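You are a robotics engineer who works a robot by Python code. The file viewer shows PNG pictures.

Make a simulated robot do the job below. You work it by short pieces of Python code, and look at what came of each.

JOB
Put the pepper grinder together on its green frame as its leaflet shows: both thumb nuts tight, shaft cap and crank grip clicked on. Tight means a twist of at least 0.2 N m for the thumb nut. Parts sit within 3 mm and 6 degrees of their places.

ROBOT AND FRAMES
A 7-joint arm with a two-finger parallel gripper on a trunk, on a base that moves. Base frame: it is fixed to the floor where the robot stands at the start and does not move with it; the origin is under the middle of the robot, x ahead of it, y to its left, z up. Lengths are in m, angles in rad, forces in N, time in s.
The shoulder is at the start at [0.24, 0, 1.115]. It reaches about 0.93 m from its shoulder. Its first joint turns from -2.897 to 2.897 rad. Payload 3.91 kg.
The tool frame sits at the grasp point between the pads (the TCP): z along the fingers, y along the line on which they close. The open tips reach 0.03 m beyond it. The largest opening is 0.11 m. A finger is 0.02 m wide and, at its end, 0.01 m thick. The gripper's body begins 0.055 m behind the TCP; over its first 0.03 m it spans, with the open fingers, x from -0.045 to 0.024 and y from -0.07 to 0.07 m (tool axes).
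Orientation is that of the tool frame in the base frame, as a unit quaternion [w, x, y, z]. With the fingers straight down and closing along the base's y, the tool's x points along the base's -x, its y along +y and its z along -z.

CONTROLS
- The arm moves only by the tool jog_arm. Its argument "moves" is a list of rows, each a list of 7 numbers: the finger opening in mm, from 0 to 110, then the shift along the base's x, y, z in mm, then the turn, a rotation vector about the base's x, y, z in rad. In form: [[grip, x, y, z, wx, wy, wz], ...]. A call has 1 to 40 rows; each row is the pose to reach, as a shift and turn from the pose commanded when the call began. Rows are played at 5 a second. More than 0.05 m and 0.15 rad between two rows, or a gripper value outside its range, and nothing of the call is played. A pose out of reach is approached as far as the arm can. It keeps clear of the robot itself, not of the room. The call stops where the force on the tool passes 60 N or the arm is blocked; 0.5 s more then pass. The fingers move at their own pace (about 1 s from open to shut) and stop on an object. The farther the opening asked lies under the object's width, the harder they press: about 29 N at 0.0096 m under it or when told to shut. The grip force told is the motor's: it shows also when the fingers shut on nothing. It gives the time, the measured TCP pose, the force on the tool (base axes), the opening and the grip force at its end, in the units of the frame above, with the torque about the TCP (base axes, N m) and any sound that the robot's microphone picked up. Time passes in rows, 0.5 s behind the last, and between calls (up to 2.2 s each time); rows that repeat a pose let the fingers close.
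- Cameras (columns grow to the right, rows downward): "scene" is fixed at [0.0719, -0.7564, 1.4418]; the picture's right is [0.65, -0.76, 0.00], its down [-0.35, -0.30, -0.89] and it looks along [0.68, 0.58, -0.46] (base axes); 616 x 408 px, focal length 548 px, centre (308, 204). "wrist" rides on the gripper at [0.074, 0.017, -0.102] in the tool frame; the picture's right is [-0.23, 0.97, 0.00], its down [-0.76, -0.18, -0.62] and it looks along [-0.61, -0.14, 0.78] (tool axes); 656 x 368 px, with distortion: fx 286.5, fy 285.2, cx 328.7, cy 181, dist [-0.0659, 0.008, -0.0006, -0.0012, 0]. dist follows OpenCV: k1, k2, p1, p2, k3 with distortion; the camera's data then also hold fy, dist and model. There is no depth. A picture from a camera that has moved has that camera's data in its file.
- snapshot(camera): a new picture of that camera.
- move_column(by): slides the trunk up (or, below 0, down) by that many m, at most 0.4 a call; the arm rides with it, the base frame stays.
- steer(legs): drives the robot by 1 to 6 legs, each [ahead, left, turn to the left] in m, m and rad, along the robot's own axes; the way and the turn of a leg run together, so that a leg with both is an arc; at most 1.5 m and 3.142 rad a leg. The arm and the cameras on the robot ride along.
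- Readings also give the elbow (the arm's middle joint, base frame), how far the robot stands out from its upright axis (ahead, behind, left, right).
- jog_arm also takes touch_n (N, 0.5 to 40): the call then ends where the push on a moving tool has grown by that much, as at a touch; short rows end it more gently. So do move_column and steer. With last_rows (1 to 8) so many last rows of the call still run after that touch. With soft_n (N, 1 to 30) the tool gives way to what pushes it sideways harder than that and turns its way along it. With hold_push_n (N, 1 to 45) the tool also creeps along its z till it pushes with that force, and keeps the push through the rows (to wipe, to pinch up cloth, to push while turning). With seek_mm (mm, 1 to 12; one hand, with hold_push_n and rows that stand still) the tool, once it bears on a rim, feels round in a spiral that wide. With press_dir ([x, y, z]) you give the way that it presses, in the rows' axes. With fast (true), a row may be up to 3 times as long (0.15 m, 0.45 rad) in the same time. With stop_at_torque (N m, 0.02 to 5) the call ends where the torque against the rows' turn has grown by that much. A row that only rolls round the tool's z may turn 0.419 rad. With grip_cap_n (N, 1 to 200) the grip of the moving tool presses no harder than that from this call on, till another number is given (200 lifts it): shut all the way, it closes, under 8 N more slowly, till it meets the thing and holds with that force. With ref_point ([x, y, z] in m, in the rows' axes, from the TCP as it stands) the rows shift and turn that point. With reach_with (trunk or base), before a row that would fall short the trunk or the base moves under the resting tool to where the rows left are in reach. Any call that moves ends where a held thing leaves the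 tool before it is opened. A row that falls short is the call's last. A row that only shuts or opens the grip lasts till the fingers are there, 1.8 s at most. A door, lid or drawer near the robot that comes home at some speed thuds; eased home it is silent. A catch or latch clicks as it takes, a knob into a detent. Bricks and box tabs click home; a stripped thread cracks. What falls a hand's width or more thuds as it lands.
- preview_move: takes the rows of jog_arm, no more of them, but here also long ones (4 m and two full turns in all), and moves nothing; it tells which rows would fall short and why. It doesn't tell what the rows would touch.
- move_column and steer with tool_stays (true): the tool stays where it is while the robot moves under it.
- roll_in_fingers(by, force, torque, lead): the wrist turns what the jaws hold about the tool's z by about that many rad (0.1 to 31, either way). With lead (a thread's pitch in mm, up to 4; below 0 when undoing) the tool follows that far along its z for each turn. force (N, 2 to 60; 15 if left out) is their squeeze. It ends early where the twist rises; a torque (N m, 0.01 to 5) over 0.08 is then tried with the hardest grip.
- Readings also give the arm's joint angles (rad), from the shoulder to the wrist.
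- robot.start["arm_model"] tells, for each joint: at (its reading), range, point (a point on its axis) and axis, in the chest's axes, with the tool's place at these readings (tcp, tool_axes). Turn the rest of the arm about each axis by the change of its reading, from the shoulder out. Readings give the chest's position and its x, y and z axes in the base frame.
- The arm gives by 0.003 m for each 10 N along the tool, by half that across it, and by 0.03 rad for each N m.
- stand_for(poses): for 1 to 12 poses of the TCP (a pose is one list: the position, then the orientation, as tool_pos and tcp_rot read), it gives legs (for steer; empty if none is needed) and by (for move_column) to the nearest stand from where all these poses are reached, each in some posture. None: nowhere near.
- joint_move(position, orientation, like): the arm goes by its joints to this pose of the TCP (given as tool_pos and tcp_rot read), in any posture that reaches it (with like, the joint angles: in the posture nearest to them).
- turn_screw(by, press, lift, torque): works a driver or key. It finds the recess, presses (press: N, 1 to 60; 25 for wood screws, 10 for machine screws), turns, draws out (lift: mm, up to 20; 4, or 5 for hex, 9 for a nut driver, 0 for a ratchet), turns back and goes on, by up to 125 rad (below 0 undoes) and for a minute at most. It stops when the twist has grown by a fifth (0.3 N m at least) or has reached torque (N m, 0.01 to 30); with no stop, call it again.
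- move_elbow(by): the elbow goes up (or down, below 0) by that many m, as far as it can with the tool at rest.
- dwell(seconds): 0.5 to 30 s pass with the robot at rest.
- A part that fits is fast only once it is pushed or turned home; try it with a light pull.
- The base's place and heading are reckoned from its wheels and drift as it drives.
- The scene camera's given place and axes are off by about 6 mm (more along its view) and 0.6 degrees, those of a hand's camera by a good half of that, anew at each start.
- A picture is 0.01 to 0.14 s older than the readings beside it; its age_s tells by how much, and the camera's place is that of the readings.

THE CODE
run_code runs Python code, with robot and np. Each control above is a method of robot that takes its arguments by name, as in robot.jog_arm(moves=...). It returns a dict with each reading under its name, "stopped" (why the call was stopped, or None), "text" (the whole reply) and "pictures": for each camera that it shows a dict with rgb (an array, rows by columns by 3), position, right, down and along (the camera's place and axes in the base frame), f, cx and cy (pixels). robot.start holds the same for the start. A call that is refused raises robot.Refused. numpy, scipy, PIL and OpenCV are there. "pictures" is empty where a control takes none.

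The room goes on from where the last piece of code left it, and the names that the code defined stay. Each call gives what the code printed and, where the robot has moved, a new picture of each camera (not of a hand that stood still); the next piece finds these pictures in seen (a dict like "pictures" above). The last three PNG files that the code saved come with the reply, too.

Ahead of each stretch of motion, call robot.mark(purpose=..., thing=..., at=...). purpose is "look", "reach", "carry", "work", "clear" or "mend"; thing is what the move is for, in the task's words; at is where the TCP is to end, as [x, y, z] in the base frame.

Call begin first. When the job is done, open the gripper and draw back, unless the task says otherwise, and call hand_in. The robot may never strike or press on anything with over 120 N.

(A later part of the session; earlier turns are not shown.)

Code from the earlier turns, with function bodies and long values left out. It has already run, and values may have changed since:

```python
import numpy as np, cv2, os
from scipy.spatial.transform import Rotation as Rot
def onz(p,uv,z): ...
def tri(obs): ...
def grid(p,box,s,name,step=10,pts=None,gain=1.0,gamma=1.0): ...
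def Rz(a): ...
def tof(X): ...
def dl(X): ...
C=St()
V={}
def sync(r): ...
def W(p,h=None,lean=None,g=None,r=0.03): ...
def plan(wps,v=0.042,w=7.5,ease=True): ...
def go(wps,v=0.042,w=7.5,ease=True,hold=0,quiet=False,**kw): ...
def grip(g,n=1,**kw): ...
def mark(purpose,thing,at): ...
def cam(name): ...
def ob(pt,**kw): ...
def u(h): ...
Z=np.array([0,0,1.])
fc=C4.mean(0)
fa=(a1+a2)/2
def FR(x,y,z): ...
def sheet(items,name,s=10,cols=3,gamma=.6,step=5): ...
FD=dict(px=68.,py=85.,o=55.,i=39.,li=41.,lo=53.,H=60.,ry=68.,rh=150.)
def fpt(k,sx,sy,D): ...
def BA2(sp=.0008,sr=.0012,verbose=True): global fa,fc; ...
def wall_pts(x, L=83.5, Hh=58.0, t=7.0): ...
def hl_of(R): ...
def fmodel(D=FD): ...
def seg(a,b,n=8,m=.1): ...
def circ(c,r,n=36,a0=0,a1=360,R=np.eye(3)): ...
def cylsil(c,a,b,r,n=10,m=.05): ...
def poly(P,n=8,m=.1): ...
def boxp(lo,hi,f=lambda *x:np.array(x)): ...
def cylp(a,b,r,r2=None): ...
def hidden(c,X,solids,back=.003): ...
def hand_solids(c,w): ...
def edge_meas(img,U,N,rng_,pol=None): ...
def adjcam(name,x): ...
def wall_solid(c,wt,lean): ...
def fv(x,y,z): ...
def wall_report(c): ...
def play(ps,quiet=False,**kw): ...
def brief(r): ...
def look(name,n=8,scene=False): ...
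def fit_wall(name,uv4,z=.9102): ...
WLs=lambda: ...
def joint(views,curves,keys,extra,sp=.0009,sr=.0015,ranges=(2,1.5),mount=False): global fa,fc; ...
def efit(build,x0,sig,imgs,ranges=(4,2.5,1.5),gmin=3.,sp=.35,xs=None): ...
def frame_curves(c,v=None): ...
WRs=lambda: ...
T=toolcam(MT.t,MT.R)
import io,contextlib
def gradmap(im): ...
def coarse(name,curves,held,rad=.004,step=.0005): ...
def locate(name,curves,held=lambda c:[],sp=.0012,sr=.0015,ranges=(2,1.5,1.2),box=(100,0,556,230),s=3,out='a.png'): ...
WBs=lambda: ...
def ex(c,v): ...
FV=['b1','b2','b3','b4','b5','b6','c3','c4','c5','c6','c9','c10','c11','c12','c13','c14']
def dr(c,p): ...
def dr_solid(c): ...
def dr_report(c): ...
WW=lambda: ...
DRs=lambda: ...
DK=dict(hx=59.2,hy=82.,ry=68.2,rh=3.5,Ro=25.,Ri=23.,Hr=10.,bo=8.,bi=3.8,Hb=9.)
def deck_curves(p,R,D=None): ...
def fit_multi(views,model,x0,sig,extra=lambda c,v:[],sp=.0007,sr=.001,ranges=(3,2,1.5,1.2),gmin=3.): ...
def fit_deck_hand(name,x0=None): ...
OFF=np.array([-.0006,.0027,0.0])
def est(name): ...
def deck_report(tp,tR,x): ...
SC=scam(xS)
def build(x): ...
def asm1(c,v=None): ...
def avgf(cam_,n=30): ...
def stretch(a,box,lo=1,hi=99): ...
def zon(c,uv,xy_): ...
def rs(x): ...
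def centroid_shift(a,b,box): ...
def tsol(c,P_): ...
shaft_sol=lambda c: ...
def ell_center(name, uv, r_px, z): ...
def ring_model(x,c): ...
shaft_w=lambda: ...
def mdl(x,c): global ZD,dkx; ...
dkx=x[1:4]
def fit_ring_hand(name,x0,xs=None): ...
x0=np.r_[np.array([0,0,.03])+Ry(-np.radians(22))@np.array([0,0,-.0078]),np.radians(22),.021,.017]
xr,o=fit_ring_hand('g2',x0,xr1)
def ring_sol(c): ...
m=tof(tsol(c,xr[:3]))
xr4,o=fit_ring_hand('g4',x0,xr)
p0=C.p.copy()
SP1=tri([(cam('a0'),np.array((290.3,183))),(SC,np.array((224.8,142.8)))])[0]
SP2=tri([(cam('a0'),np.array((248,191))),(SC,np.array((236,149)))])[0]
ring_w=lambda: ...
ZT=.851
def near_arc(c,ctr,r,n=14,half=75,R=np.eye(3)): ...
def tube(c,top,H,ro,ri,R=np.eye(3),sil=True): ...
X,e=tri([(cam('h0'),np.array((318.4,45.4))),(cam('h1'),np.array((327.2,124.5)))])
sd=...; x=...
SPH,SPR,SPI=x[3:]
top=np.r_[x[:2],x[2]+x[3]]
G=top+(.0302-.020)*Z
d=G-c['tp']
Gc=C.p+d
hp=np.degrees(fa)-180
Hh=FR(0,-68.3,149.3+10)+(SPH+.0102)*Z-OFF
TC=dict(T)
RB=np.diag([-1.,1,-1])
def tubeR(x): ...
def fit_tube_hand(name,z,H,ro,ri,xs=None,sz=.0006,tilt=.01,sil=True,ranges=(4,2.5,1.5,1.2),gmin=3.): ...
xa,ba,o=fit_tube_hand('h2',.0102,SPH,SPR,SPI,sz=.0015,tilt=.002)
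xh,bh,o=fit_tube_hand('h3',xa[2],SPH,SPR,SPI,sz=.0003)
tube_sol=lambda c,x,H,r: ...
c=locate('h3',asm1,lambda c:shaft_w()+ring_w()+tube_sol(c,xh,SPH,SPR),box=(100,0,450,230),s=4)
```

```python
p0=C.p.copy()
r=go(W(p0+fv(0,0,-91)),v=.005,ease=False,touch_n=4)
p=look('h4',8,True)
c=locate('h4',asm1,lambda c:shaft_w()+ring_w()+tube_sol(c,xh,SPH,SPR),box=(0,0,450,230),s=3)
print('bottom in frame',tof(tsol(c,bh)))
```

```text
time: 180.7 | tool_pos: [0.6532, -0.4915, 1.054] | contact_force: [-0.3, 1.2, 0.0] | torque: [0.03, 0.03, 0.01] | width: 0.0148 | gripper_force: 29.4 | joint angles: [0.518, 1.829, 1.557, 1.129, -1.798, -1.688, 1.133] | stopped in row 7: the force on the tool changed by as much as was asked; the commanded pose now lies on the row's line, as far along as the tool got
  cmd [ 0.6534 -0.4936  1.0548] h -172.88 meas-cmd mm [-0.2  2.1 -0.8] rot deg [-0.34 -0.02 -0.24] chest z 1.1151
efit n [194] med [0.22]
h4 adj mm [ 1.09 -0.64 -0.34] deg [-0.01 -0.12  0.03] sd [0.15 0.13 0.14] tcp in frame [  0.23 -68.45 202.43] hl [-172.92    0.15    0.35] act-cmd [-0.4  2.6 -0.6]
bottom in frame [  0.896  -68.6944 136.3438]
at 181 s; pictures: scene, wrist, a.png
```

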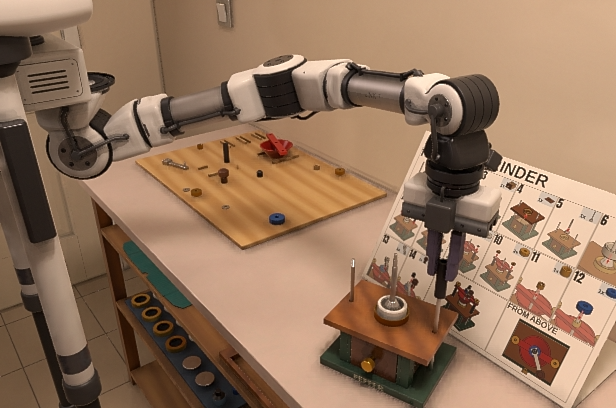

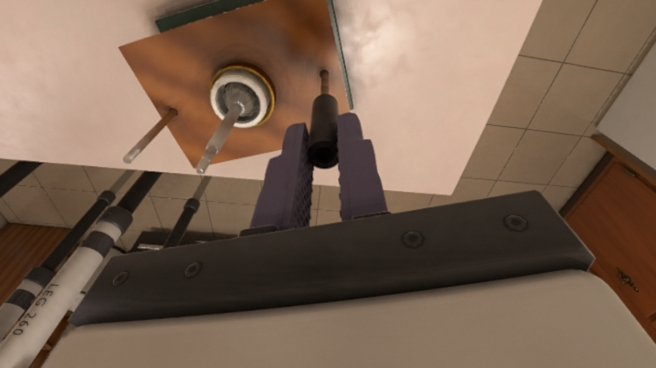

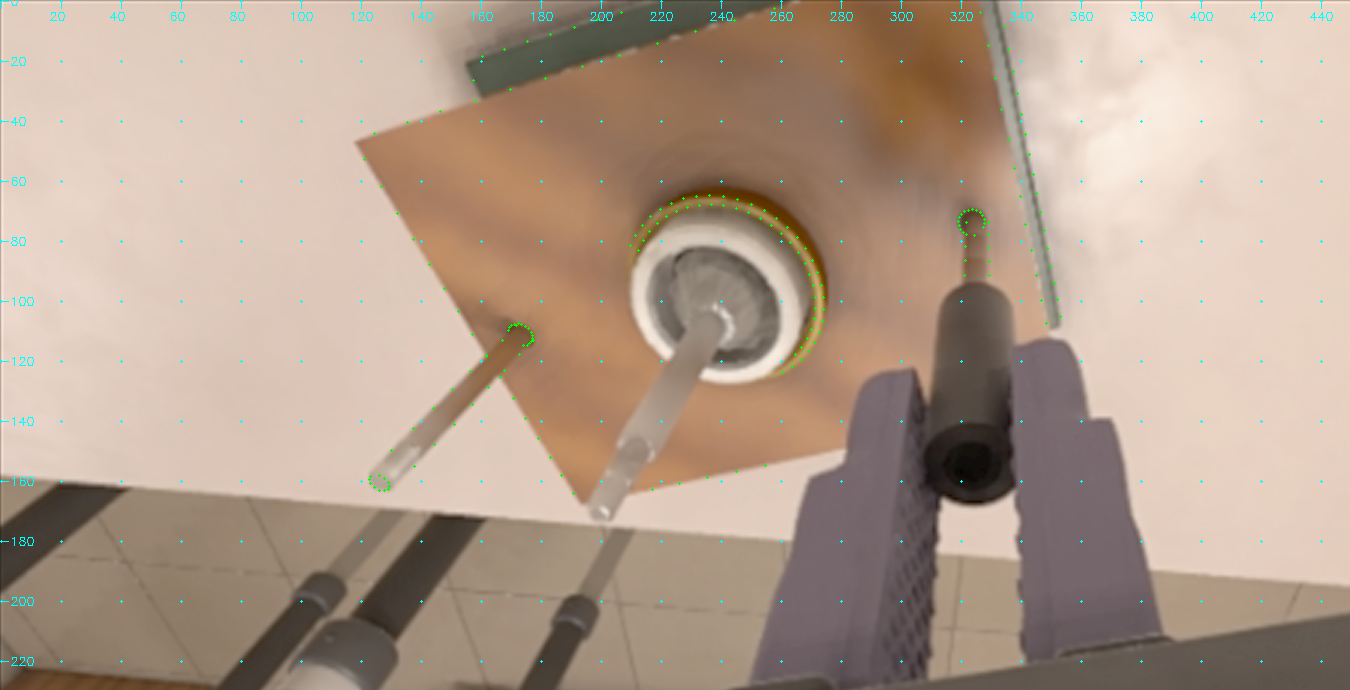

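```python
p0=C.p.copy()
r=go([W(p0+fv(-.6,.8,0),r=0),W(p0+fv(-.6,.8,-68))],v=.005,ease=False,touch_n=5)
p=look('h5',8,True)
c=locate('h5',asm1,lambda c:shaft_w()+ring_w()+tube_sol(c,xh,SPH,SPR),box=(0,0,450,230),s=3)
print('bottom in frame',tof(tsol(c,bh)))
```

```text
time: 184.3 | tool_pos: [0.6518, -0.4902, 0.9898] | contact_force: [0.0, -0.7, 0.6] | torque: [0.01, -0.03, -0.02] | width: 0.0148 | gripper_force: 28.8 | joint angles: [0.494, 1.745, 1.6, 1.201, -1.742, -1.6, 1.101] | stopped in row 14: the force on the tool changed by as much as was asked; the commanded pose now lies on the row's line, as far along as the tool got
  cmd [ 0.6527 -0.4928  0.9906] h -172.88 meas-cmd mm [-0.9  2.6 -0.8] rot deg [-0.46 -0.03 -0.13] chest z 1.115
efit n [176] med [0.25]
h5 adj mm [ 1.55 -0.23  0.43] deg [ 0.03 -0.15  0.04] sd [0.09 0.06 0.11] tcp in frame [  0.31 -67.79 139.04] hl [-172.91    0.14    0.33] act-cmd [0.3 2.5 0.2]
bottom in frame [  0.9696 -68.0084  72.9587]
at 184 s; pictures: scene, wrist, a.png
```

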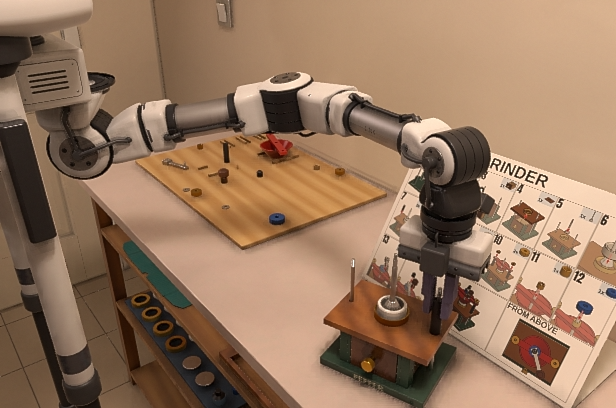

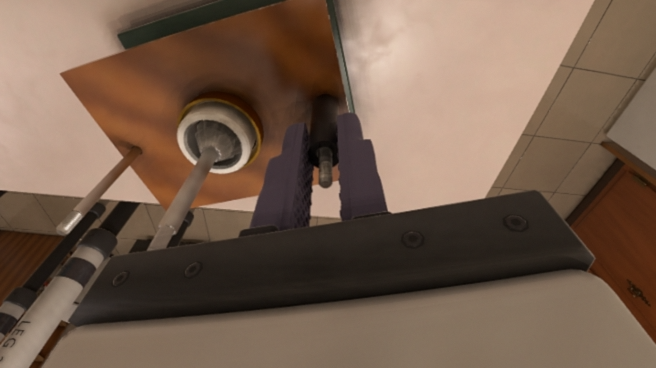

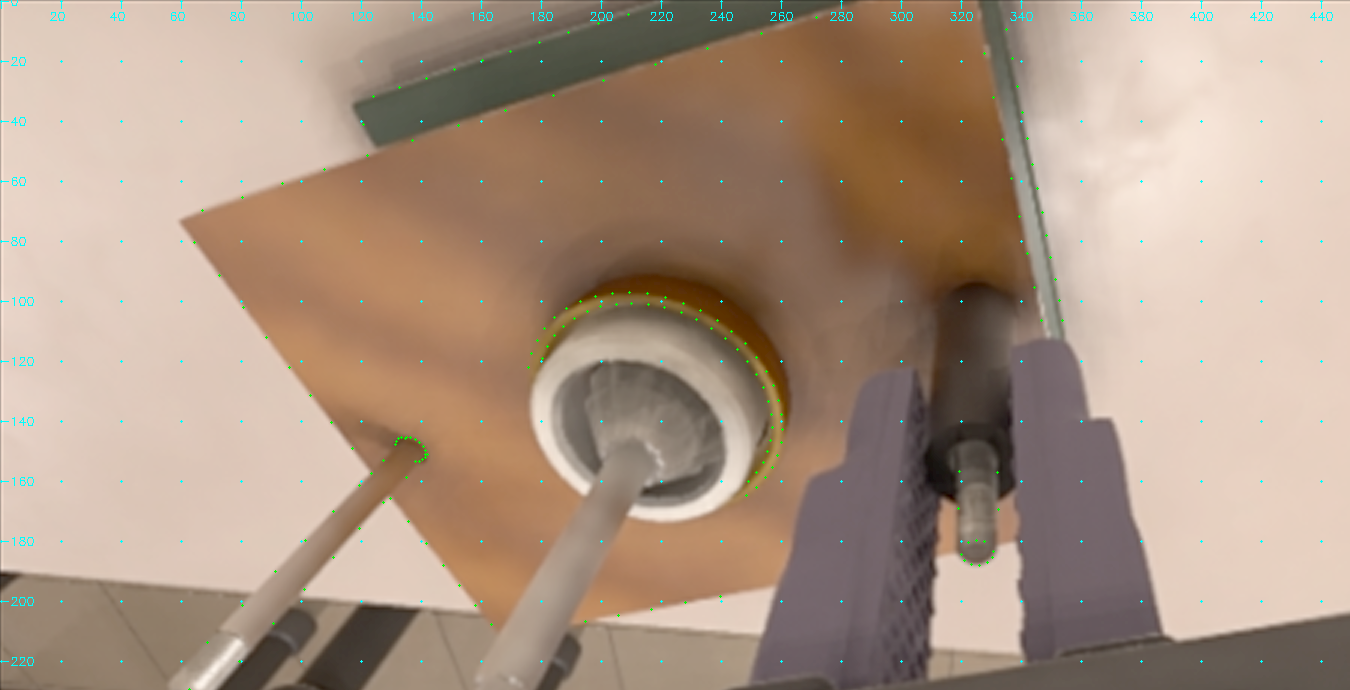

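```python
p0=C.p.copy();mark('clear','spacer',p0+.095*Z)
grip(25,1,quiet=True)
go([W(p0+fv(0,0,100))],v=.035,quiet=True)
p=look('h6',8)
top1=onz(cam('h1'),(296.7,9.5),ZT+SPH);print(top1)
G=top1+.0102*Z;mark('reach','spacer',G)
go([W(FR(10,120,245),-155,r=.08,g=28),W((0.88,0.08,1.05),-120,r=.1),W(G+[-.01,-.03,.08],-103,r=.04),W(G+[0,-.003,.036],-103,0)],quiet=True)
p=look('h7',8)
X=onz(cam('h7'),(327,123),ZT+SPH)
x,sd,oo=fit_multi(['h1','h7'],lambda x,c:tube(c,np.r_[x[:2],x[2]+SPH],SPH,SPR,SPI),[top1[0],top1[1],ZT],[.002,.002,.0005],ranges=(6,4,2.5,1.5,1.2));print(x,sd)
c=cam('h7');top=np.r_[x[:2],x[2]+SPH];G=top+.0102*Z;d=G-c['tp'];print(d)
grid(V['h7'],(200,0,560,230),4,'a.png',step=20,gamma=.7,pts=oo[1])
```

```text
[1.008  0.3533 0.907 ]
efit n [60, 101] med [0.17, 0.08]
h1 [ 0.13  0.34 -0.24] [-0.01 -0.01 -0.  ]
h7 [-0.04 -0.28  0.24] [ 0.01 -0.   -0.  ]
[1.0073 0.3528 0.851 ] [0.0005 0.0005 0.0004]
[ 0.0013 -0.0006 -0.0363]
at 192 s; pictures: scene, wrist, a.png
```

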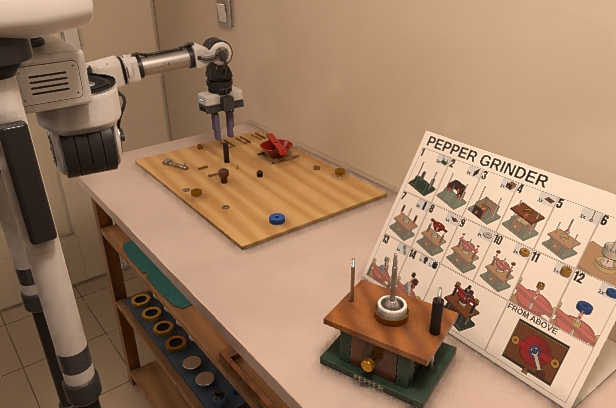

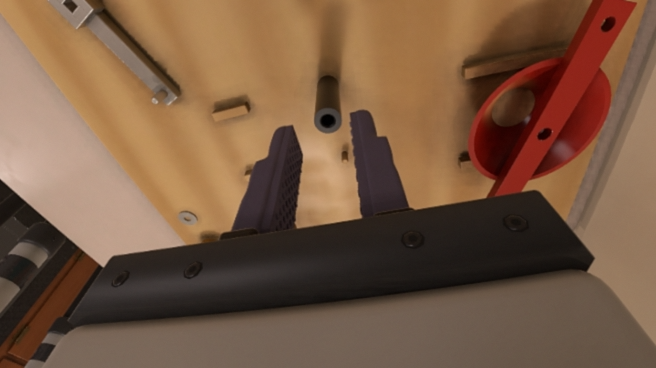

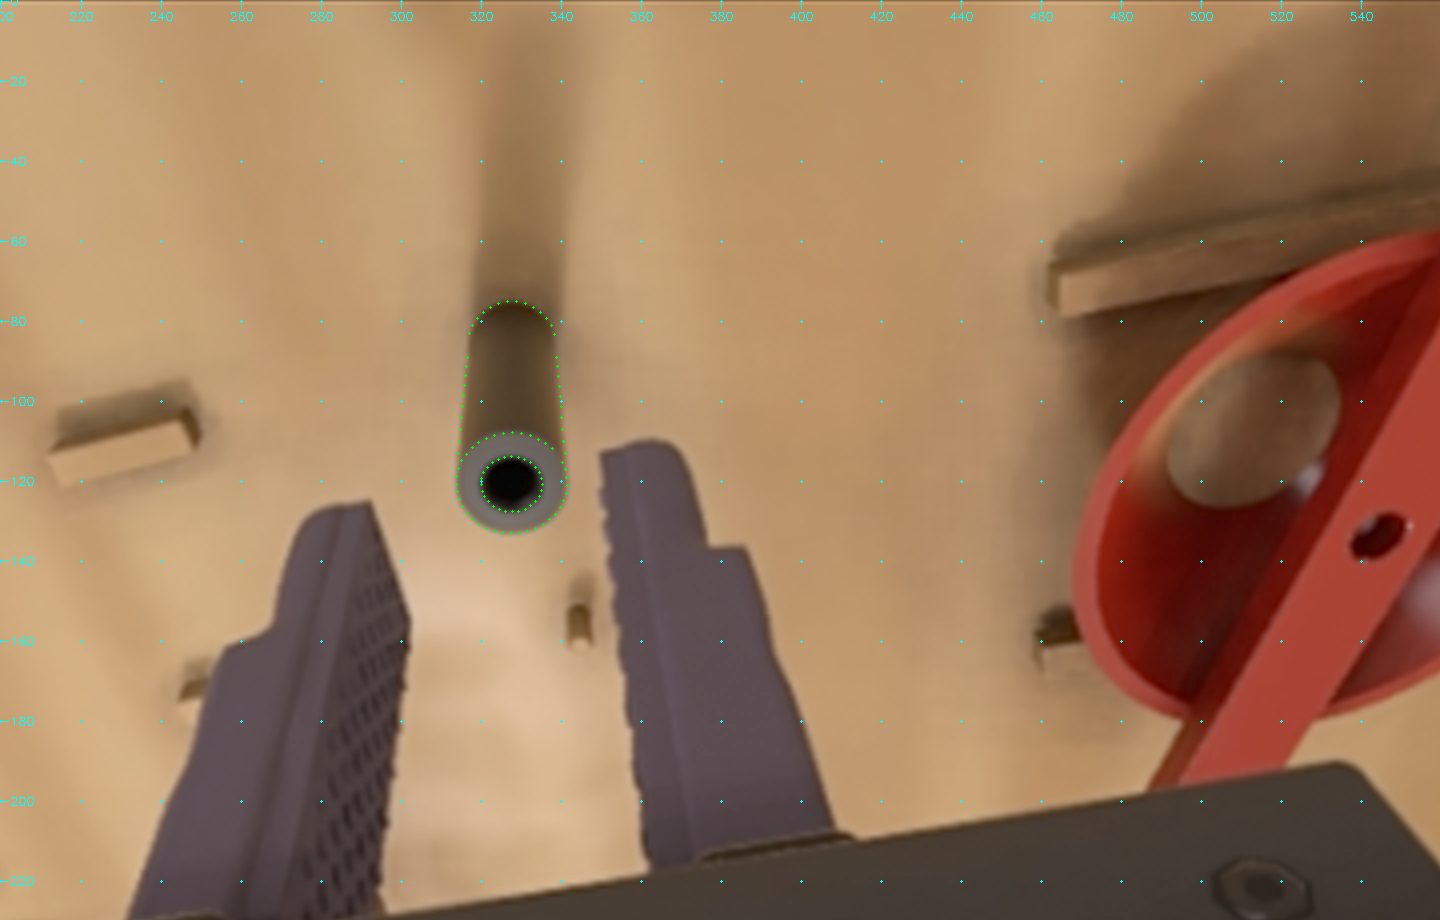

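```python
s=68/FD['ry']
for k in FD: FD[k]*=s
fc[2]+=.0012
for k in DK: DK[k]*=68/67.84 if k!='ry' else 1
DK['ry']=68.
for v in FV:V[v]['adj'][2]+=0
with contextlib.redirect_stdout(io.StringIO()) as f_: oo=joint(FV,frame_curves,['px','py','o','i','H','rh','rr'],ex,ranges=(2.5,2,1.5))
print(f_.getvalue().split('\n')[0]);print(f_.getvalue().split('\n')[-2])
ZD=72.6-1.2
spR=lambda:[cylp(FR(0,-68,72),FR(0,-68,130),.009)];spL=lambda:[cylp(FR(0,68,72),FR(0,68,130),.009)]
def ex2(c,v):
    if v=='e5':return []
    if v in('f5','f6'):return shaft_sol(c)
    if v=='f7':return shaft_w()
    if v in('g2','g3','g4'):return shaft_w()+ring_sol(c)
    if v=='g5':return shaft_w()+ring_w()
    if v in('h3','h4','h5'):return shaft_w()+ring_w()+tube_sol(c,xh,SPH,SPR)
    return shaft_w()+ring_w()+spR()
_=locate('h6',asm1,lambda c:ex2(c,'h6'),out=None)
DV=['e5','f5','f6','f7','g2','g3','g4','g5','h3','h4','h5','h6']
x,sd,oo=fit_multi(DV,mdl,[71.4,0,0,0],[1.5,.7,.7,.005],extra=ex2,ranges=(2.5,2,1.5,1.2));ZD=x[0];dkx=x[1:4];print(x,sd)
print(np.array([(cam(v)['tp']-V[v]['cp'])*1e3 for v in DV]).round(1).T)
Gc=C.p+d;assert np.linalg.norm(d[:2])<.005
mark('reach','spacer',Gc)
go([W(Gc+.024*Z,r=.005,g=24),W(Gc)],v=.015,quiet=True)
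p=look('h8',8)
grip(0,2,quiet=True)
hp=np.degrees(fa)-180
mark('carry','spacer',FR(0,68,138))
Hh=FR(0,68,FD['rh']+9)+(SPH+.0102)*Z-OFF
go([W(Gc+.075*Z,r=.02),W(Gc+.14*Z+[-.05,-.08,0],r=.05),W((0.80,-0.05,1.11),-130,r=.1),W(Hh+[0.003,.035,.03],hp,r=.03),W(Hh)])
p=look('h9',10,True)
xa,ba,o=fit_tube_hand('h8',.0102,SPH,SPR,SPI,sz=.0015,tilt=.002)
xh2,bh,o=fit_tube_hand('h9',xa[2],SPH,SPR,SPI,sz=.0003)
c=locate('h9',asm1,lambda c:shaft_w()+ring_w()+spR()+tube_sol(c,xh2,SPH,SPR),box=(250,0,600,230),s=4)
print('bottom in frame',tof(tsol(c,bh)))
```

```text
efit n [24, 128, 109, 122, 96, 148, 165, 131, 101, 153, 87, 95, 92, 89, 76, 89] med [0.09, 0.19, 0.14, 0.15, 0.09, 0.14, 0.16, 0.15, 0.1, 0.16, 0.14, 0.17, 0.2, 0.14, 0.15, 0.13]
[ 0.6445 -0.4229  0.8532] 7.120386947216112 [0.23 0.23 0.29] {'px': 67.62, 'py': 84.66, 'o': 55.69, 'i': 37.99, 'H': 61.08, 'rh': 148.43, 'rr': 2.9} [ 0.0717  0.0186 -0.1015] 
efit n [185] med [0.15]
h6 adj mm [ 0.33 -0.59  1.13] deg [ 0.1  -0.06 -0.03] sd [0.17 0.13 0.16] tcp in frame [ -1.61 -67.7  236.87] hl [-173.      0.08    0.19] act-cmd [-1.4  2.5 -0.5]
efit n [273, 220, 219, 223, 123, 141, 153, 199, 195, 190, 179, 183] med [0.1, 0.18, 0.14, 0.14, 0.1, 0.19, 0.27, 0.11, 0.16, 0.19, 0.28, 0.13]
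e5 [0.63 0.88 0.04] [ 0.02  0.02 -0.02]
f5 [ 1.42  0.22 -0.04] [ 0.01  0.06 -0.02]
f6 [ 1.08  0.13 -0.25] [ 0.   -0.02 -0.06]
f7 [ 0.88  1.07 -1.68] [ 0.04 -0.02  0.02]
g2 [ 0.71 -0.64  0.86] [ 0.04 -0.04 -0.05]
g3 [-0.08  0.28  0.69] [ 0.03 -0.06 -0.01]
g4 [ 0.94 -1.07 -0.3 ] [-0.03 -0.06  0.07]
g5 [-0.23 -0.38  0.15] [ 0.02 -0.04 -0.  ]
h3 [ 0.7  -1.48 -0.09] [ 0.08 -0.03 -0.01]
h4 [ 0.88 -0.62 -0.87] [ 0.06 -0.02 -0.05]
h5 [ 1.26  0.11 -0.14] [ 0.04 -0.07 -0.01]
h6 [ 0.   -0.46  0.54] [ 0.03 -0.01 -0.03]
[70.5727  0.0658  0.8574  0.0051] [0.0538 0.0245 0.0245 0.0003]
[[-0.4  0.7  0.  -0.1 -1.2 -0.7 -1.6 -1.4 -1.4 -0.6  0.  -1.7]
 [ 2.9  2.7  3.2  4.   3.1  3.2  3.3  3.4  3.1  2.6  2.9  2.6]
 [ 0.9 -0.  -1.3 -0.7 -2.1 -1.6 -1.4 -1.8 -0.9 -1.2 -0.4 -1.1]]
time: 199.9 | tool_pos: [0.6369, -0.3555, 1.0774] | contact_force: [0.6, 0.2, -0.4] | torque: [-0.02, 0.01, 0.0] | width: 0.0148 | gripper_force: 29.1 | joint angles: [0.15, 1.915, 1.431, 1.721, -1.929, -1.649, 0.888]
  cmd [ 0.6367 -0.3582  1.0768] h -172.88 meas-cmd mm [0.2 2.7 0.6] rot deg [-0.11 -0.12 -0.24] chest z 1.116
efit n [101] med [0.14]
h8 top [ 0.4  -1.58 10.26] bottom [ 0.26 -1.63 66.23] tilt [ 0.05 -0.14] sd [0.18 0.06 0.28]
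efit n [74] med [0.17]
h9 top [ 0.02 -0.06 10.39] bottom [-0.12 -0.31 66.37] tilt [ 0.25 -0.15] sd [0.17 0.08 0.25]
efit n [134] med [0.15]
h9 adj mm [ 1.02 -0.66 -0.97] deg [ 0.03 -0.03  0.04] sd [0.18 0.16 0.17] tcp in frame [  1.24  67.78 223.48] hl [-173.08    0.06    0.11] act-cmd [ 0.7  2.6 -0.1]
bottom in frame [  1.1854  67.956  157.1101]
at 200 s; pictures: scene, wrist, a.png
```

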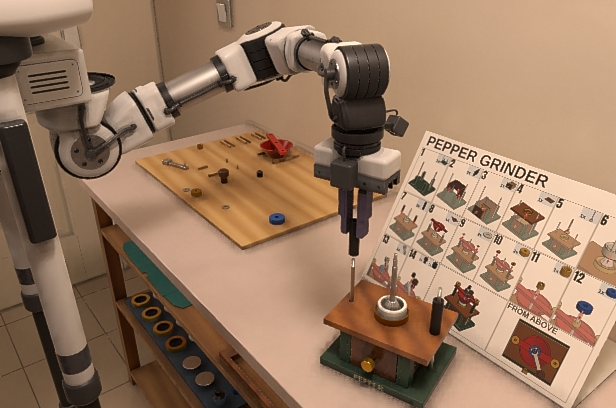

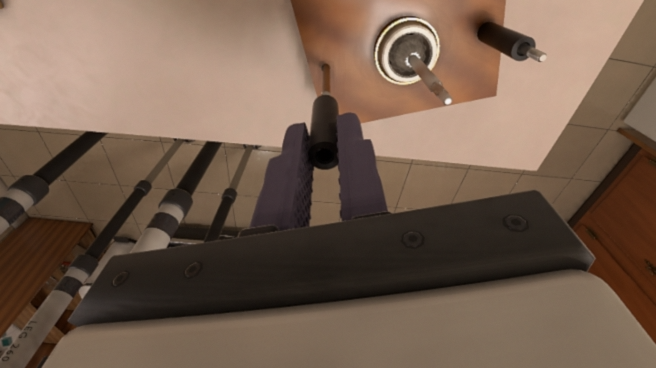

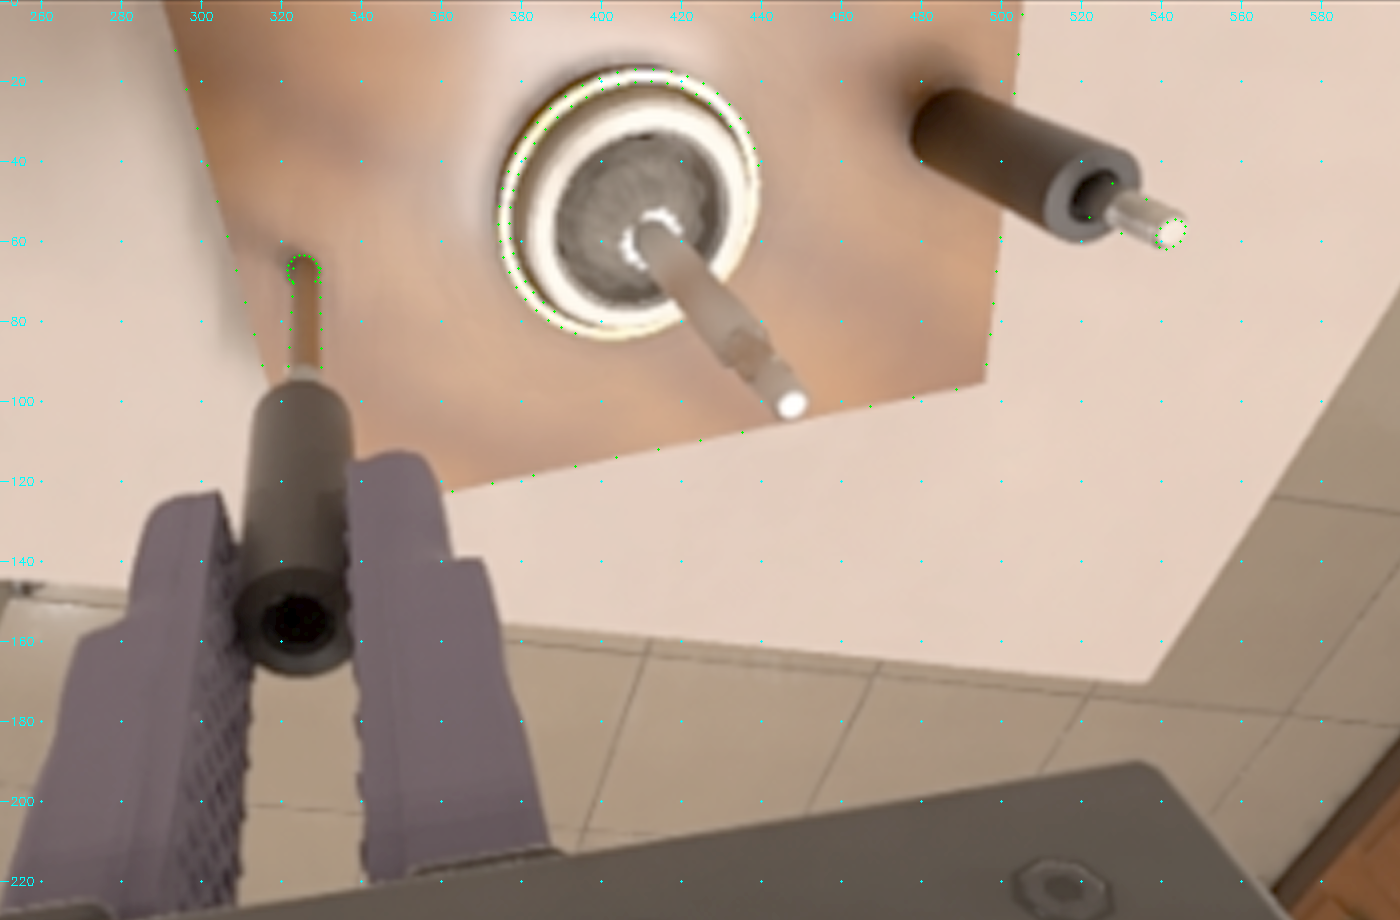

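```python
OFF=np.array([-.0006,.0029,-.0007])
p0=C.p.copy()
r=go([W(p0+fv(-1.1,.1,-3),r=0),W(p0+fv(-1.1,.1,-91))],v=.005,ease=False,touch_n=5)
p=look('h10',8,True)
c=locate('h10',asm1,lambda c:shaft_w()+ring_w()+spR()+tube_sol(c,xh2,SPH,SPR),out=None)
print('bottom in frame',tof(tsol(c,bh)))
sheet([('h1',(450,0,656,175)),('h7',(450,0,656,200))],'a.png',cols=2,s=4,step=10,gamma=.8)
```

```text
time: 204.4 | tool_pos: [0.6353, -0.3568, 0.9909] | contact_force: [1.4, -0.4, -0.1] | torque: [0.0, 0.0, 0.03] | width: 0.0148 | gripper_force: 28.5 | joint angles: [0.148, 1.812, 1.55, 1.803, -1.806, -1.536, 0.848] | stopped in row 19: the force on the tool changed by as much as was asked; the commanded pose now lies on the row's line, as far along as the tool got
  cmd [ 0.6356 -0.3582  0.9903] h -172.88 meas-cmd mm [-0.3  1.4  0.6] rot deg [-0.22 -0.13 -0.24] chest z 1.113
efit n [102] med [0.24]
h10 adj mm [ 0.64 -0.29  0.75] deg [-0.01 -0.03 -0.02] sd [0.1  0.06 0.13] tcp in frame [ -0.68  68.1  137.41] hl [-173.07    0.2     0.16] act-cmd [-0.2  2.7  0.3]
bottom in frame [-0.5677 68.2182 71.0477]
at 204 s; pictures: scene, wrist, a.png
```

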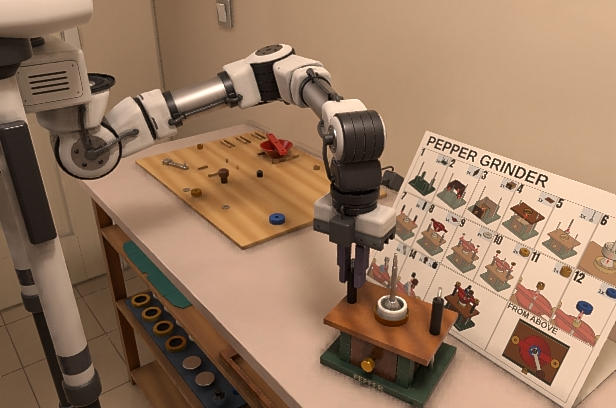

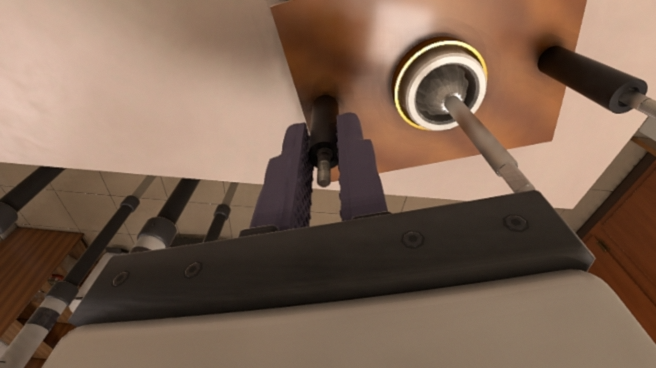

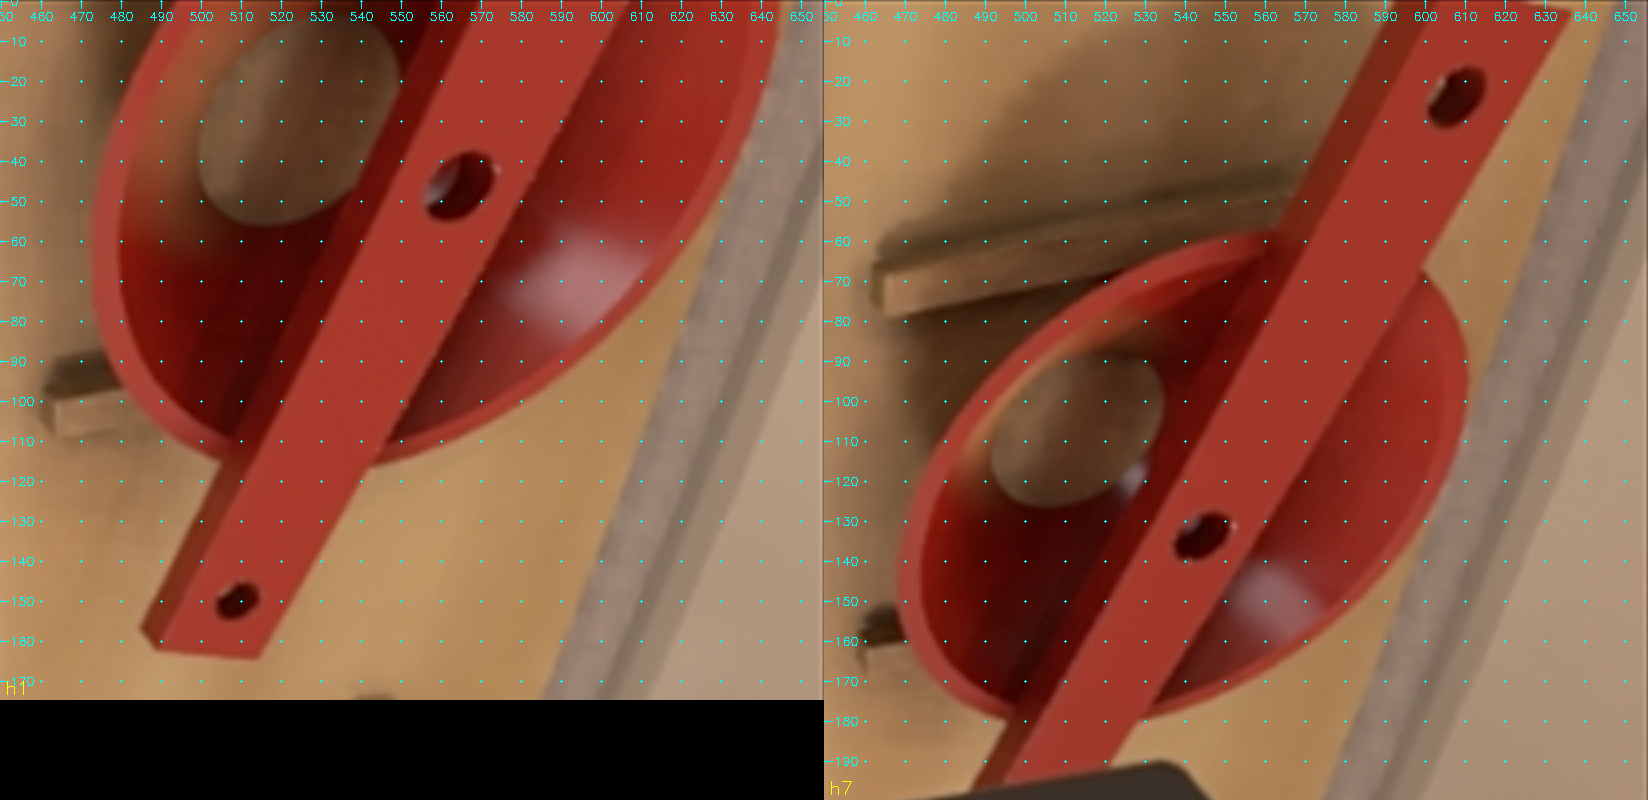

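```python
ob('B.hopc',h1=(564.7,46.3),h7=(544.3,133.7));ob('B.hopf',h7=(607.8,24),g0=(609.3,158))
Hc,e=tri([(cam('h1'),np.array((564.7,46.3))),(cam('h7'),np.array((544.3,133.7)))]);print(Hc,e)
Hn=onz(cam('h1'),(509.1,150),Hc[2]);Hf=onz(cam('h7'),(607.8,24),Hc[2]);print(Hn,Hf,np.linalg.norm(Hn-Hf));e=Hn-Hf;hh=np.degrees(np.arctan2(e[1],e[0]));print(hh,dl(Hc))
p0=C.p.copy();mark('clear','spacer',p0+.095*Z)
grip(25,1,quiet=True)
go([W(p0+fv(0,0,95))],v=.035,quiet=True)
p=look('h11',8)
G=Hc+(.0302-.013)*Z;mark('reach','hopper',G)
path=[W(FR(20,170,240),-160,r=.08,g=34),W((0.92,0.06,1.04),-130,r=.1),W(G+[-.02,-.04,.085],hh,r=.04),W(G+[0,-.003,.042]+.012*u(hh),hh,0)]
go(path);p=look('i0',10,True)
grid(p,(200,0,480,230),5,'a.png',step=10,gamma=.8)
```

```text
[1.13   0.2758 0.8931] [array([-0.1,  0. ]), array([0.1, 0. ])]
[1.0946 0.2179 0.8931] [1.1652 0.3335 0.8931] 0.13550526581569652
-121.40735999289494 [1.0489 0.5029 0.8931]
time: 211.5 | tool_pos: [1.1222, 0.2643, 0.9527] | contact_force: [-0.1, 0.2, -0.4] | torque: [0.0, 0.02, 0.0] | width: 0.034 | gripper_force: 0.2 | joint angles: [-1.019, 1.611, 1.51, 1.143, -1.58, -1.646, 1.773]
  cmd [1.1238 0.2626 0.9523] h -121.41 meas-cmd mm [-1.6  1.7  0.4] rot deg [ 0.2   0.11 -0.03] chest z 1.1134
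at 212 s; pictures: scene, wrist, a.png
```

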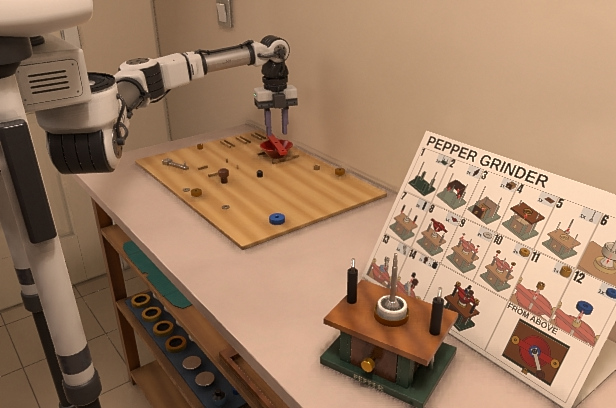

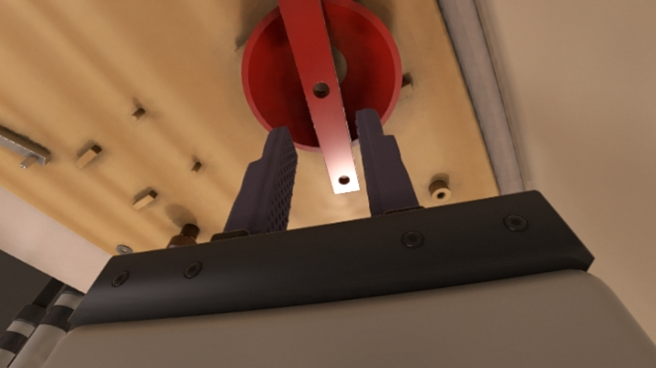

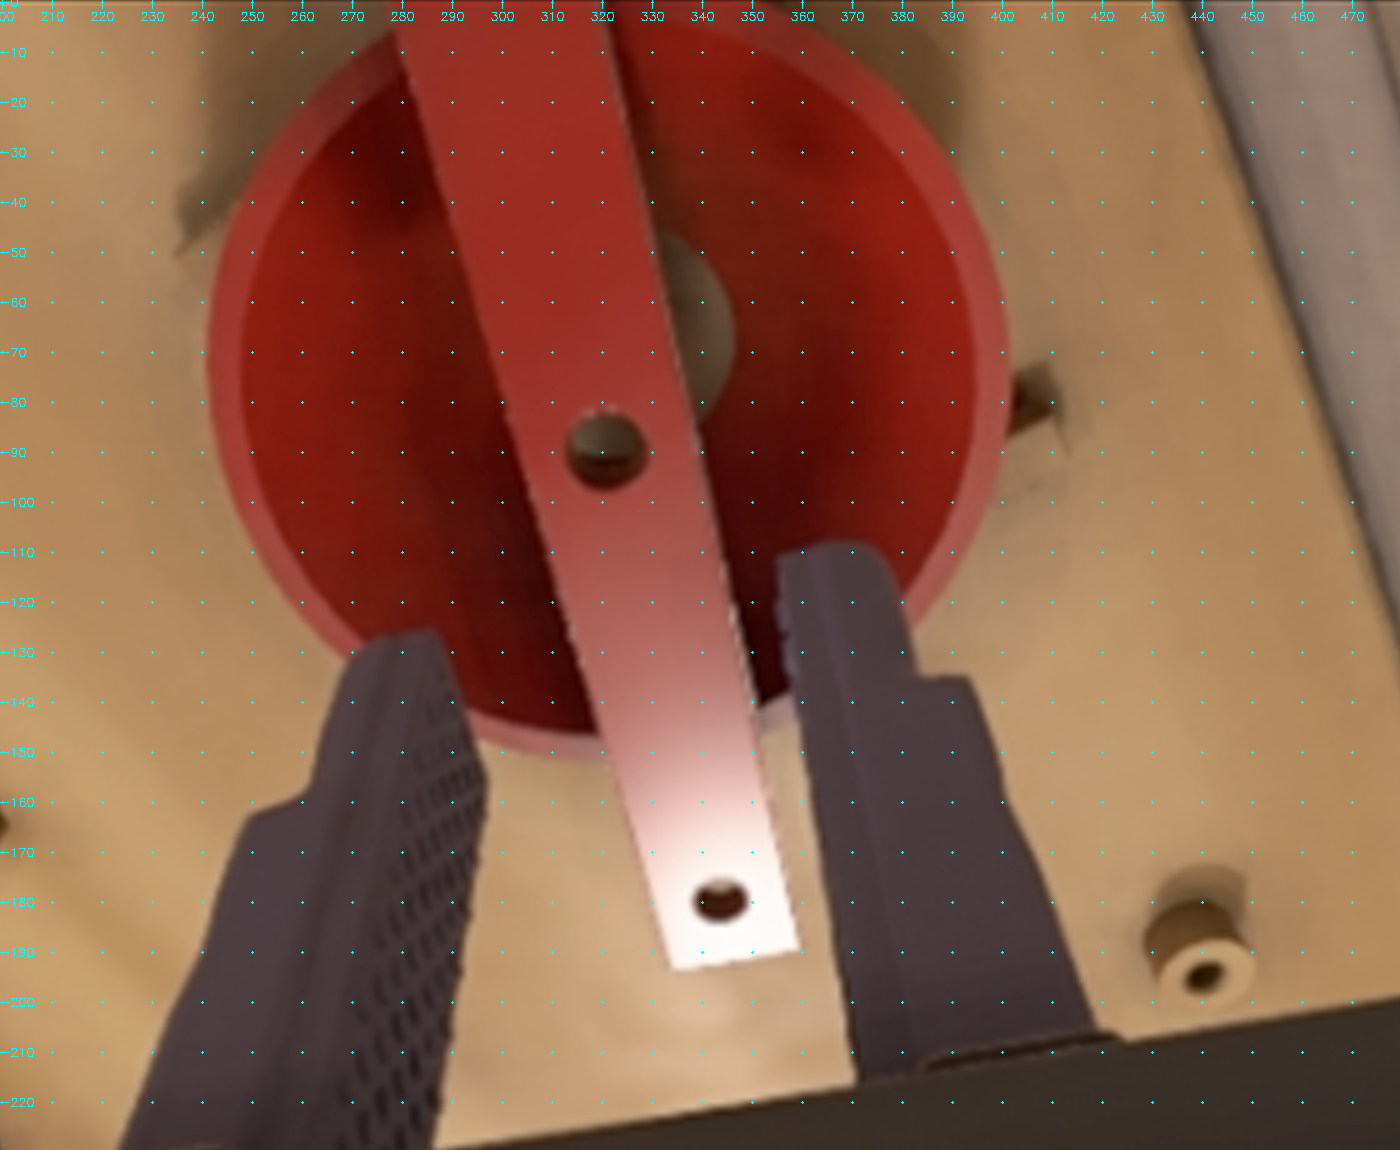

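```python
HP=dict(w=10.,L=79.,rc=4.6,re=3.8,Ro=49.,Ri=45.,t=7.)
def hop_curves(p,R,D=None):
    D=D or HP;f=lambda x,y,z:p+R@np.array([x,y,z])*1e-3
    cur=[seg(f(-D['L'],s*D['w'],0),f(D['L'],s*D['w'],0),36,.03) for s in(1,-1)]+[seg(f(s*D['L'],-D['w'],0),f(s*D['L'],D['w'],0),6,.2) for s in(1,-1)]
    cur+=[circ(p,D['rc']*1e-3,24,R=R)]+[circ(f(s*68,0,0),D['re']*1e-3,20,R=R) for s in(1,-1)]
    cur+=[circ(f(0,0,-D['t']),D[k]*1e-3,20,a+22,a+158,R=R) for k in('Ro','Ri') for a in(0,180)]
    return cur,[boxp((-D['L']-1,-D['w']-1.5,-D['t']),(D['L']+1,D['w']+1.5,-.5),f)]
ks=list(HP)
X,e=tri([(cam('h1'),np.array((564.7,46.3))),(cam('h7'),np.array((544.3,133.7))),(cam('i0'),np.array((321,89.6)))]);print(X,e)
x,sd,oo=fit_multi(['h1','h7','i0'],lambda x,c:hop_curves(x[:3],Rz(x[3]),dict(zip(ks,x[4:]))),np.r_[X,np.radians(hh),list(HP.values())],[.002]*3+[.01]+[1,2,.5,.5,1.5,1.5,2],ranges=(4,3,2,1.5,1.2))
HP.update(zip(ks,x[4:]));hp_=x[:3];hy=np.degrees(x[3]);print(hp_,hy,sd[:3]*1e3,{k:round(float(v),2) for k,v in HP.items()})
sheet([('i0',(220,0,420,200),oo[2]),('h7',(450,0,650,200),oo[1])],'a.png',cols=2,s=4,step=20,gamma=.8)
```

```text
[1.131  0.2756 0.8917] [array([ 0.2, -0.9]), array([ 0.4, -1.2]), array([0.5, 2.3])]
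efit n [150, 171, 168] med [0.08, 0.09, 0.15]
h1 [ 0.55  0.58 -0.36] [0.01 0.   0.02]
h7 [0.49 0.24 0.26] [0.02 0.02 0.01]
i0 [-0.99 -0.86  0.03] [ 0.    0.01 -0.01]
[1.1307 0.2759 0.8923] -121.48246859518297 [0.4013 0.4072 0.4194] {'w': 9.99, 'L': 79.61, 'rc': 4.63, 're': 3.73, 'Ro': 47.89, 'Ri': 43.84, 't': 7.9}
at 212 s; pictures: a.png
```

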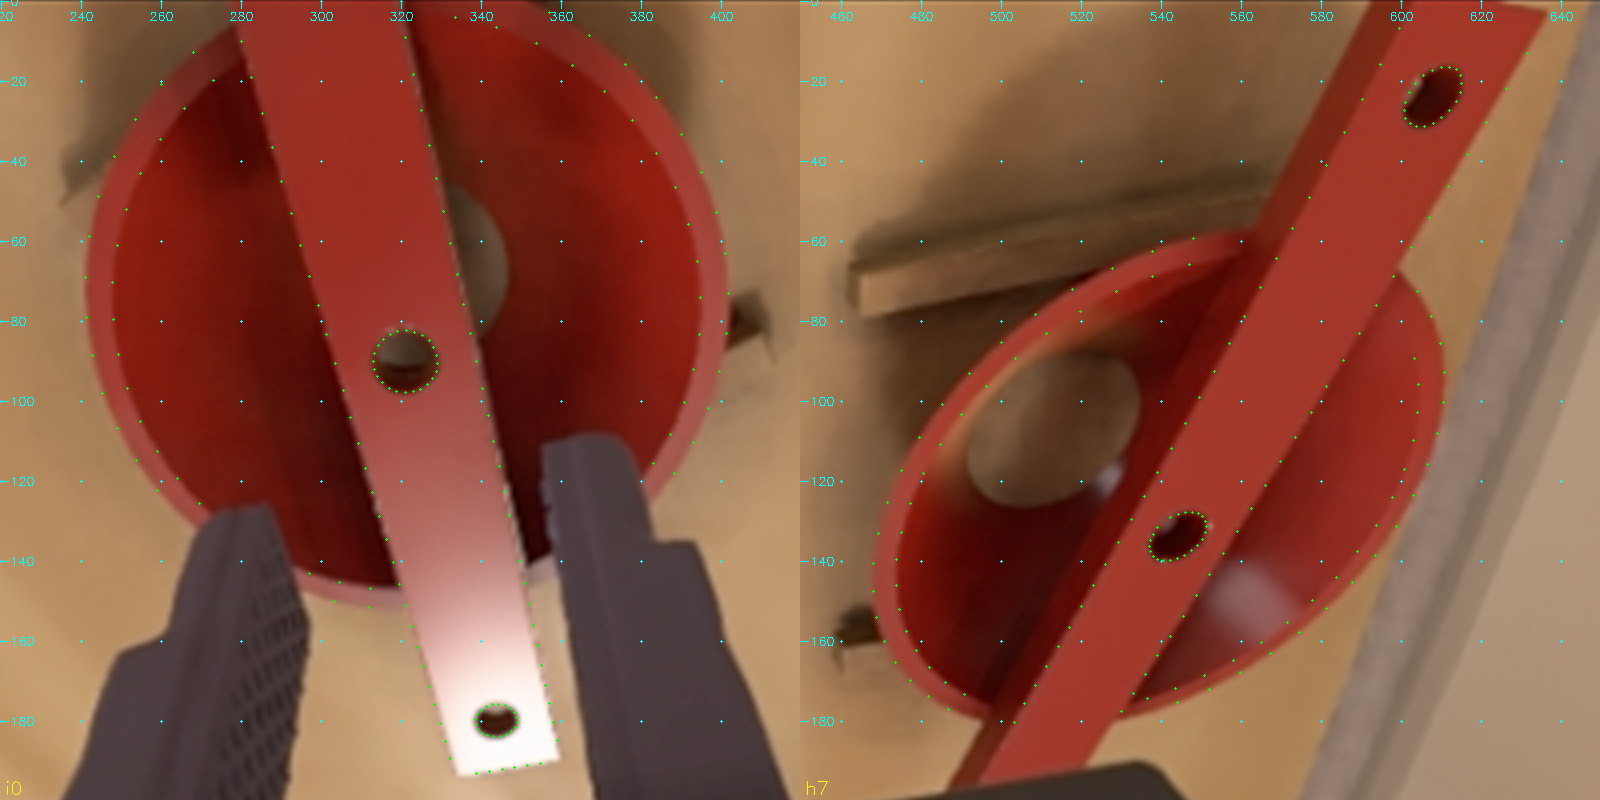

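```python
import inspect
print(C.p,C.h,C.g,hp_,hy,HP)
print(cam('i0')['tp'])
```

```text
[1.1238 0.2626 0.9523] -121.40735999289494 34.0 [1.1307 0.2759 0.8923] -121.48246859518297 {'w': np.float64(9.991797787822545), 'L': np.float64(79.60832034542479), 'rc': np.float64(4.625160531432441), 're': np.float64(3.7332469657697), 'Ro': np.float64(47.888203521370265), 'Ri': np.float64(43.8384252706961), 't': np.float64(7.896678537131622)}
[1.1237 0.2648 0.9524]
at 212 s; pictures: none, as the robot has not moved
```

```python
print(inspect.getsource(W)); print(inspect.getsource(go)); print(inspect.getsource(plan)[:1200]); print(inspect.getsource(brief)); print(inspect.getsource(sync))
print(list(V.keys()))
grid(V['i0'],(0,0,656,368),2,'a.png',step=0)
import os; print([f for f in os.listdir('.') if f.endswith('.png')])
```

```text
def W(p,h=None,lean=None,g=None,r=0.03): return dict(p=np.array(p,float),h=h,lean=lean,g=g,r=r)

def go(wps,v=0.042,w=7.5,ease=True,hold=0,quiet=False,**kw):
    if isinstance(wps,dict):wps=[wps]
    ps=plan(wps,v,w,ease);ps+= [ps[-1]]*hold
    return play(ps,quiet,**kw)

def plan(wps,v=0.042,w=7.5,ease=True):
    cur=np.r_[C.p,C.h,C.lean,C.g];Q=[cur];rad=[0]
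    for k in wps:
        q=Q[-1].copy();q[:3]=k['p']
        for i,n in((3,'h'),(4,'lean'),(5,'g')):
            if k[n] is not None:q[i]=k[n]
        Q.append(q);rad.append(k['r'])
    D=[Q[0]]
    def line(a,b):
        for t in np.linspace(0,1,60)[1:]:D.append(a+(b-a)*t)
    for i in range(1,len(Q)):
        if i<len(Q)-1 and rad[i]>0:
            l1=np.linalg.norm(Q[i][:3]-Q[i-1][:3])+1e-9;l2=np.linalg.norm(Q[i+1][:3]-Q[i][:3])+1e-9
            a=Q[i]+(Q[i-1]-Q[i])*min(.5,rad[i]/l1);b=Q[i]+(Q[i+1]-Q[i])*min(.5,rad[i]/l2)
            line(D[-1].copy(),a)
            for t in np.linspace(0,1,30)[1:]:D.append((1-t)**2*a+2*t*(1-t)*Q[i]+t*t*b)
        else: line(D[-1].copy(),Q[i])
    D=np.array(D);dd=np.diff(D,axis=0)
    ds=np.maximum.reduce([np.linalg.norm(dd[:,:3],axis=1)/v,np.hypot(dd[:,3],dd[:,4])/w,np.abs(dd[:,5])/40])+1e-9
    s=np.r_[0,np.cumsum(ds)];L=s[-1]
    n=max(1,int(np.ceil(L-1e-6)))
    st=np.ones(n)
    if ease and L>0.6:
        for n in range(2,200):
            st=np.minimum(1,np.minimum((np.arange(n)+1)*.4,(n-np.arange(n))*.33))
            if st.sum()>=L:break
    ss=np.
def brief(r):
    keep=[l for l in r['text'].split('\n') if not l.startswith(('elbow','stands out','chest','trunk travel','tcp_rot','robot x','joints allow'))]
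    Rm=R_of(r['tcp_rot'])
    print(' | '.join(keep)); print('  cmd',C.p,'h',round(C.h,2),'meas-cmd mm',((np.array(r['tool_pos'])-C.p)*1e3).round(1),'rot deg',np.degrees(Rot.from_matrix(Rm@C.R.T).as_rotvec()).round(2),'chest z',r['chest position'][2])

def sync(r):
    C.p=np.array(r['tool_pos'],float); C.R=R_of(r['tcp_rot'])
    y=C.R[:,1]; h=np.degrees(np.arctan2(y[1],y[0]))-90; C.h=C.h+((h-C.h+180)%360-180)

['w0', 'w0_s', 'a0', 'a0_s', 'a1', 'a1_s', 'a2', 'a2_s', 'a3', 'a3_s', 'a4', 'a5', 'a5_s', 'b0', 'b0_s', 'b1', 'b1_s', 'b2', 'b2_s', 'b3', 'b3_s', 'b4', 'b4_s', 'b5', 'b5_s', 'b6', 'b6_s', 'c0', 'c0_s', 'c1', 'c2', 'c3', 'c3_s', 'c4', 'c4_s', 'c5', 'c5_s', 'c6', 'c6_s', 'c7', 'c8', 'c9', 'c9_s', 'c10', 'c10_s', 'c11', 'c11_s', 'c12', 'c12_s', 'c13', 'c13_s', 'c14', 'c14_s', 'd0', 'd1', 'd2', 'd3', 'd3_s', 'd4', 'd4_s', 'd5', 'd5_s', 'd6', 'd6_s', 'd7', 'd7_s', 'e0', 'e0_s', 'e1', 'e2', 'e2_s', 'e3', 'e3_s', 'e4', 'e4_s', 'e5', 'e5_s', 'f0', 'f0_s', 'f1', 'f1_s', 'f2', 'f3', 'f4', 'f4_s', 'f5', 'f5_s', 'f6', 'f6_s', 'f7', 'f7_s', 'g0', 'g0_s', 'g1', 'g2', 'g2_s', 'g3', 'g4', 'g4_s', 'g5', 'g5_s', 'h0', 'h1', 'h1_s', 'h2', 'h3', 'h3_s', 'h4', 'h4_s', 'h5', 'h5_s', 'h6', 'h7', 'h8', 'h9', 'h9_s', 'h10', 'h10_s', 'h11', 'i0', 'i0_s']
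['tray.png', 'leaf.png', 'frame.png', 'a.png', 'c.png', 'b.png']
at 212 s; pictures: a.png
```

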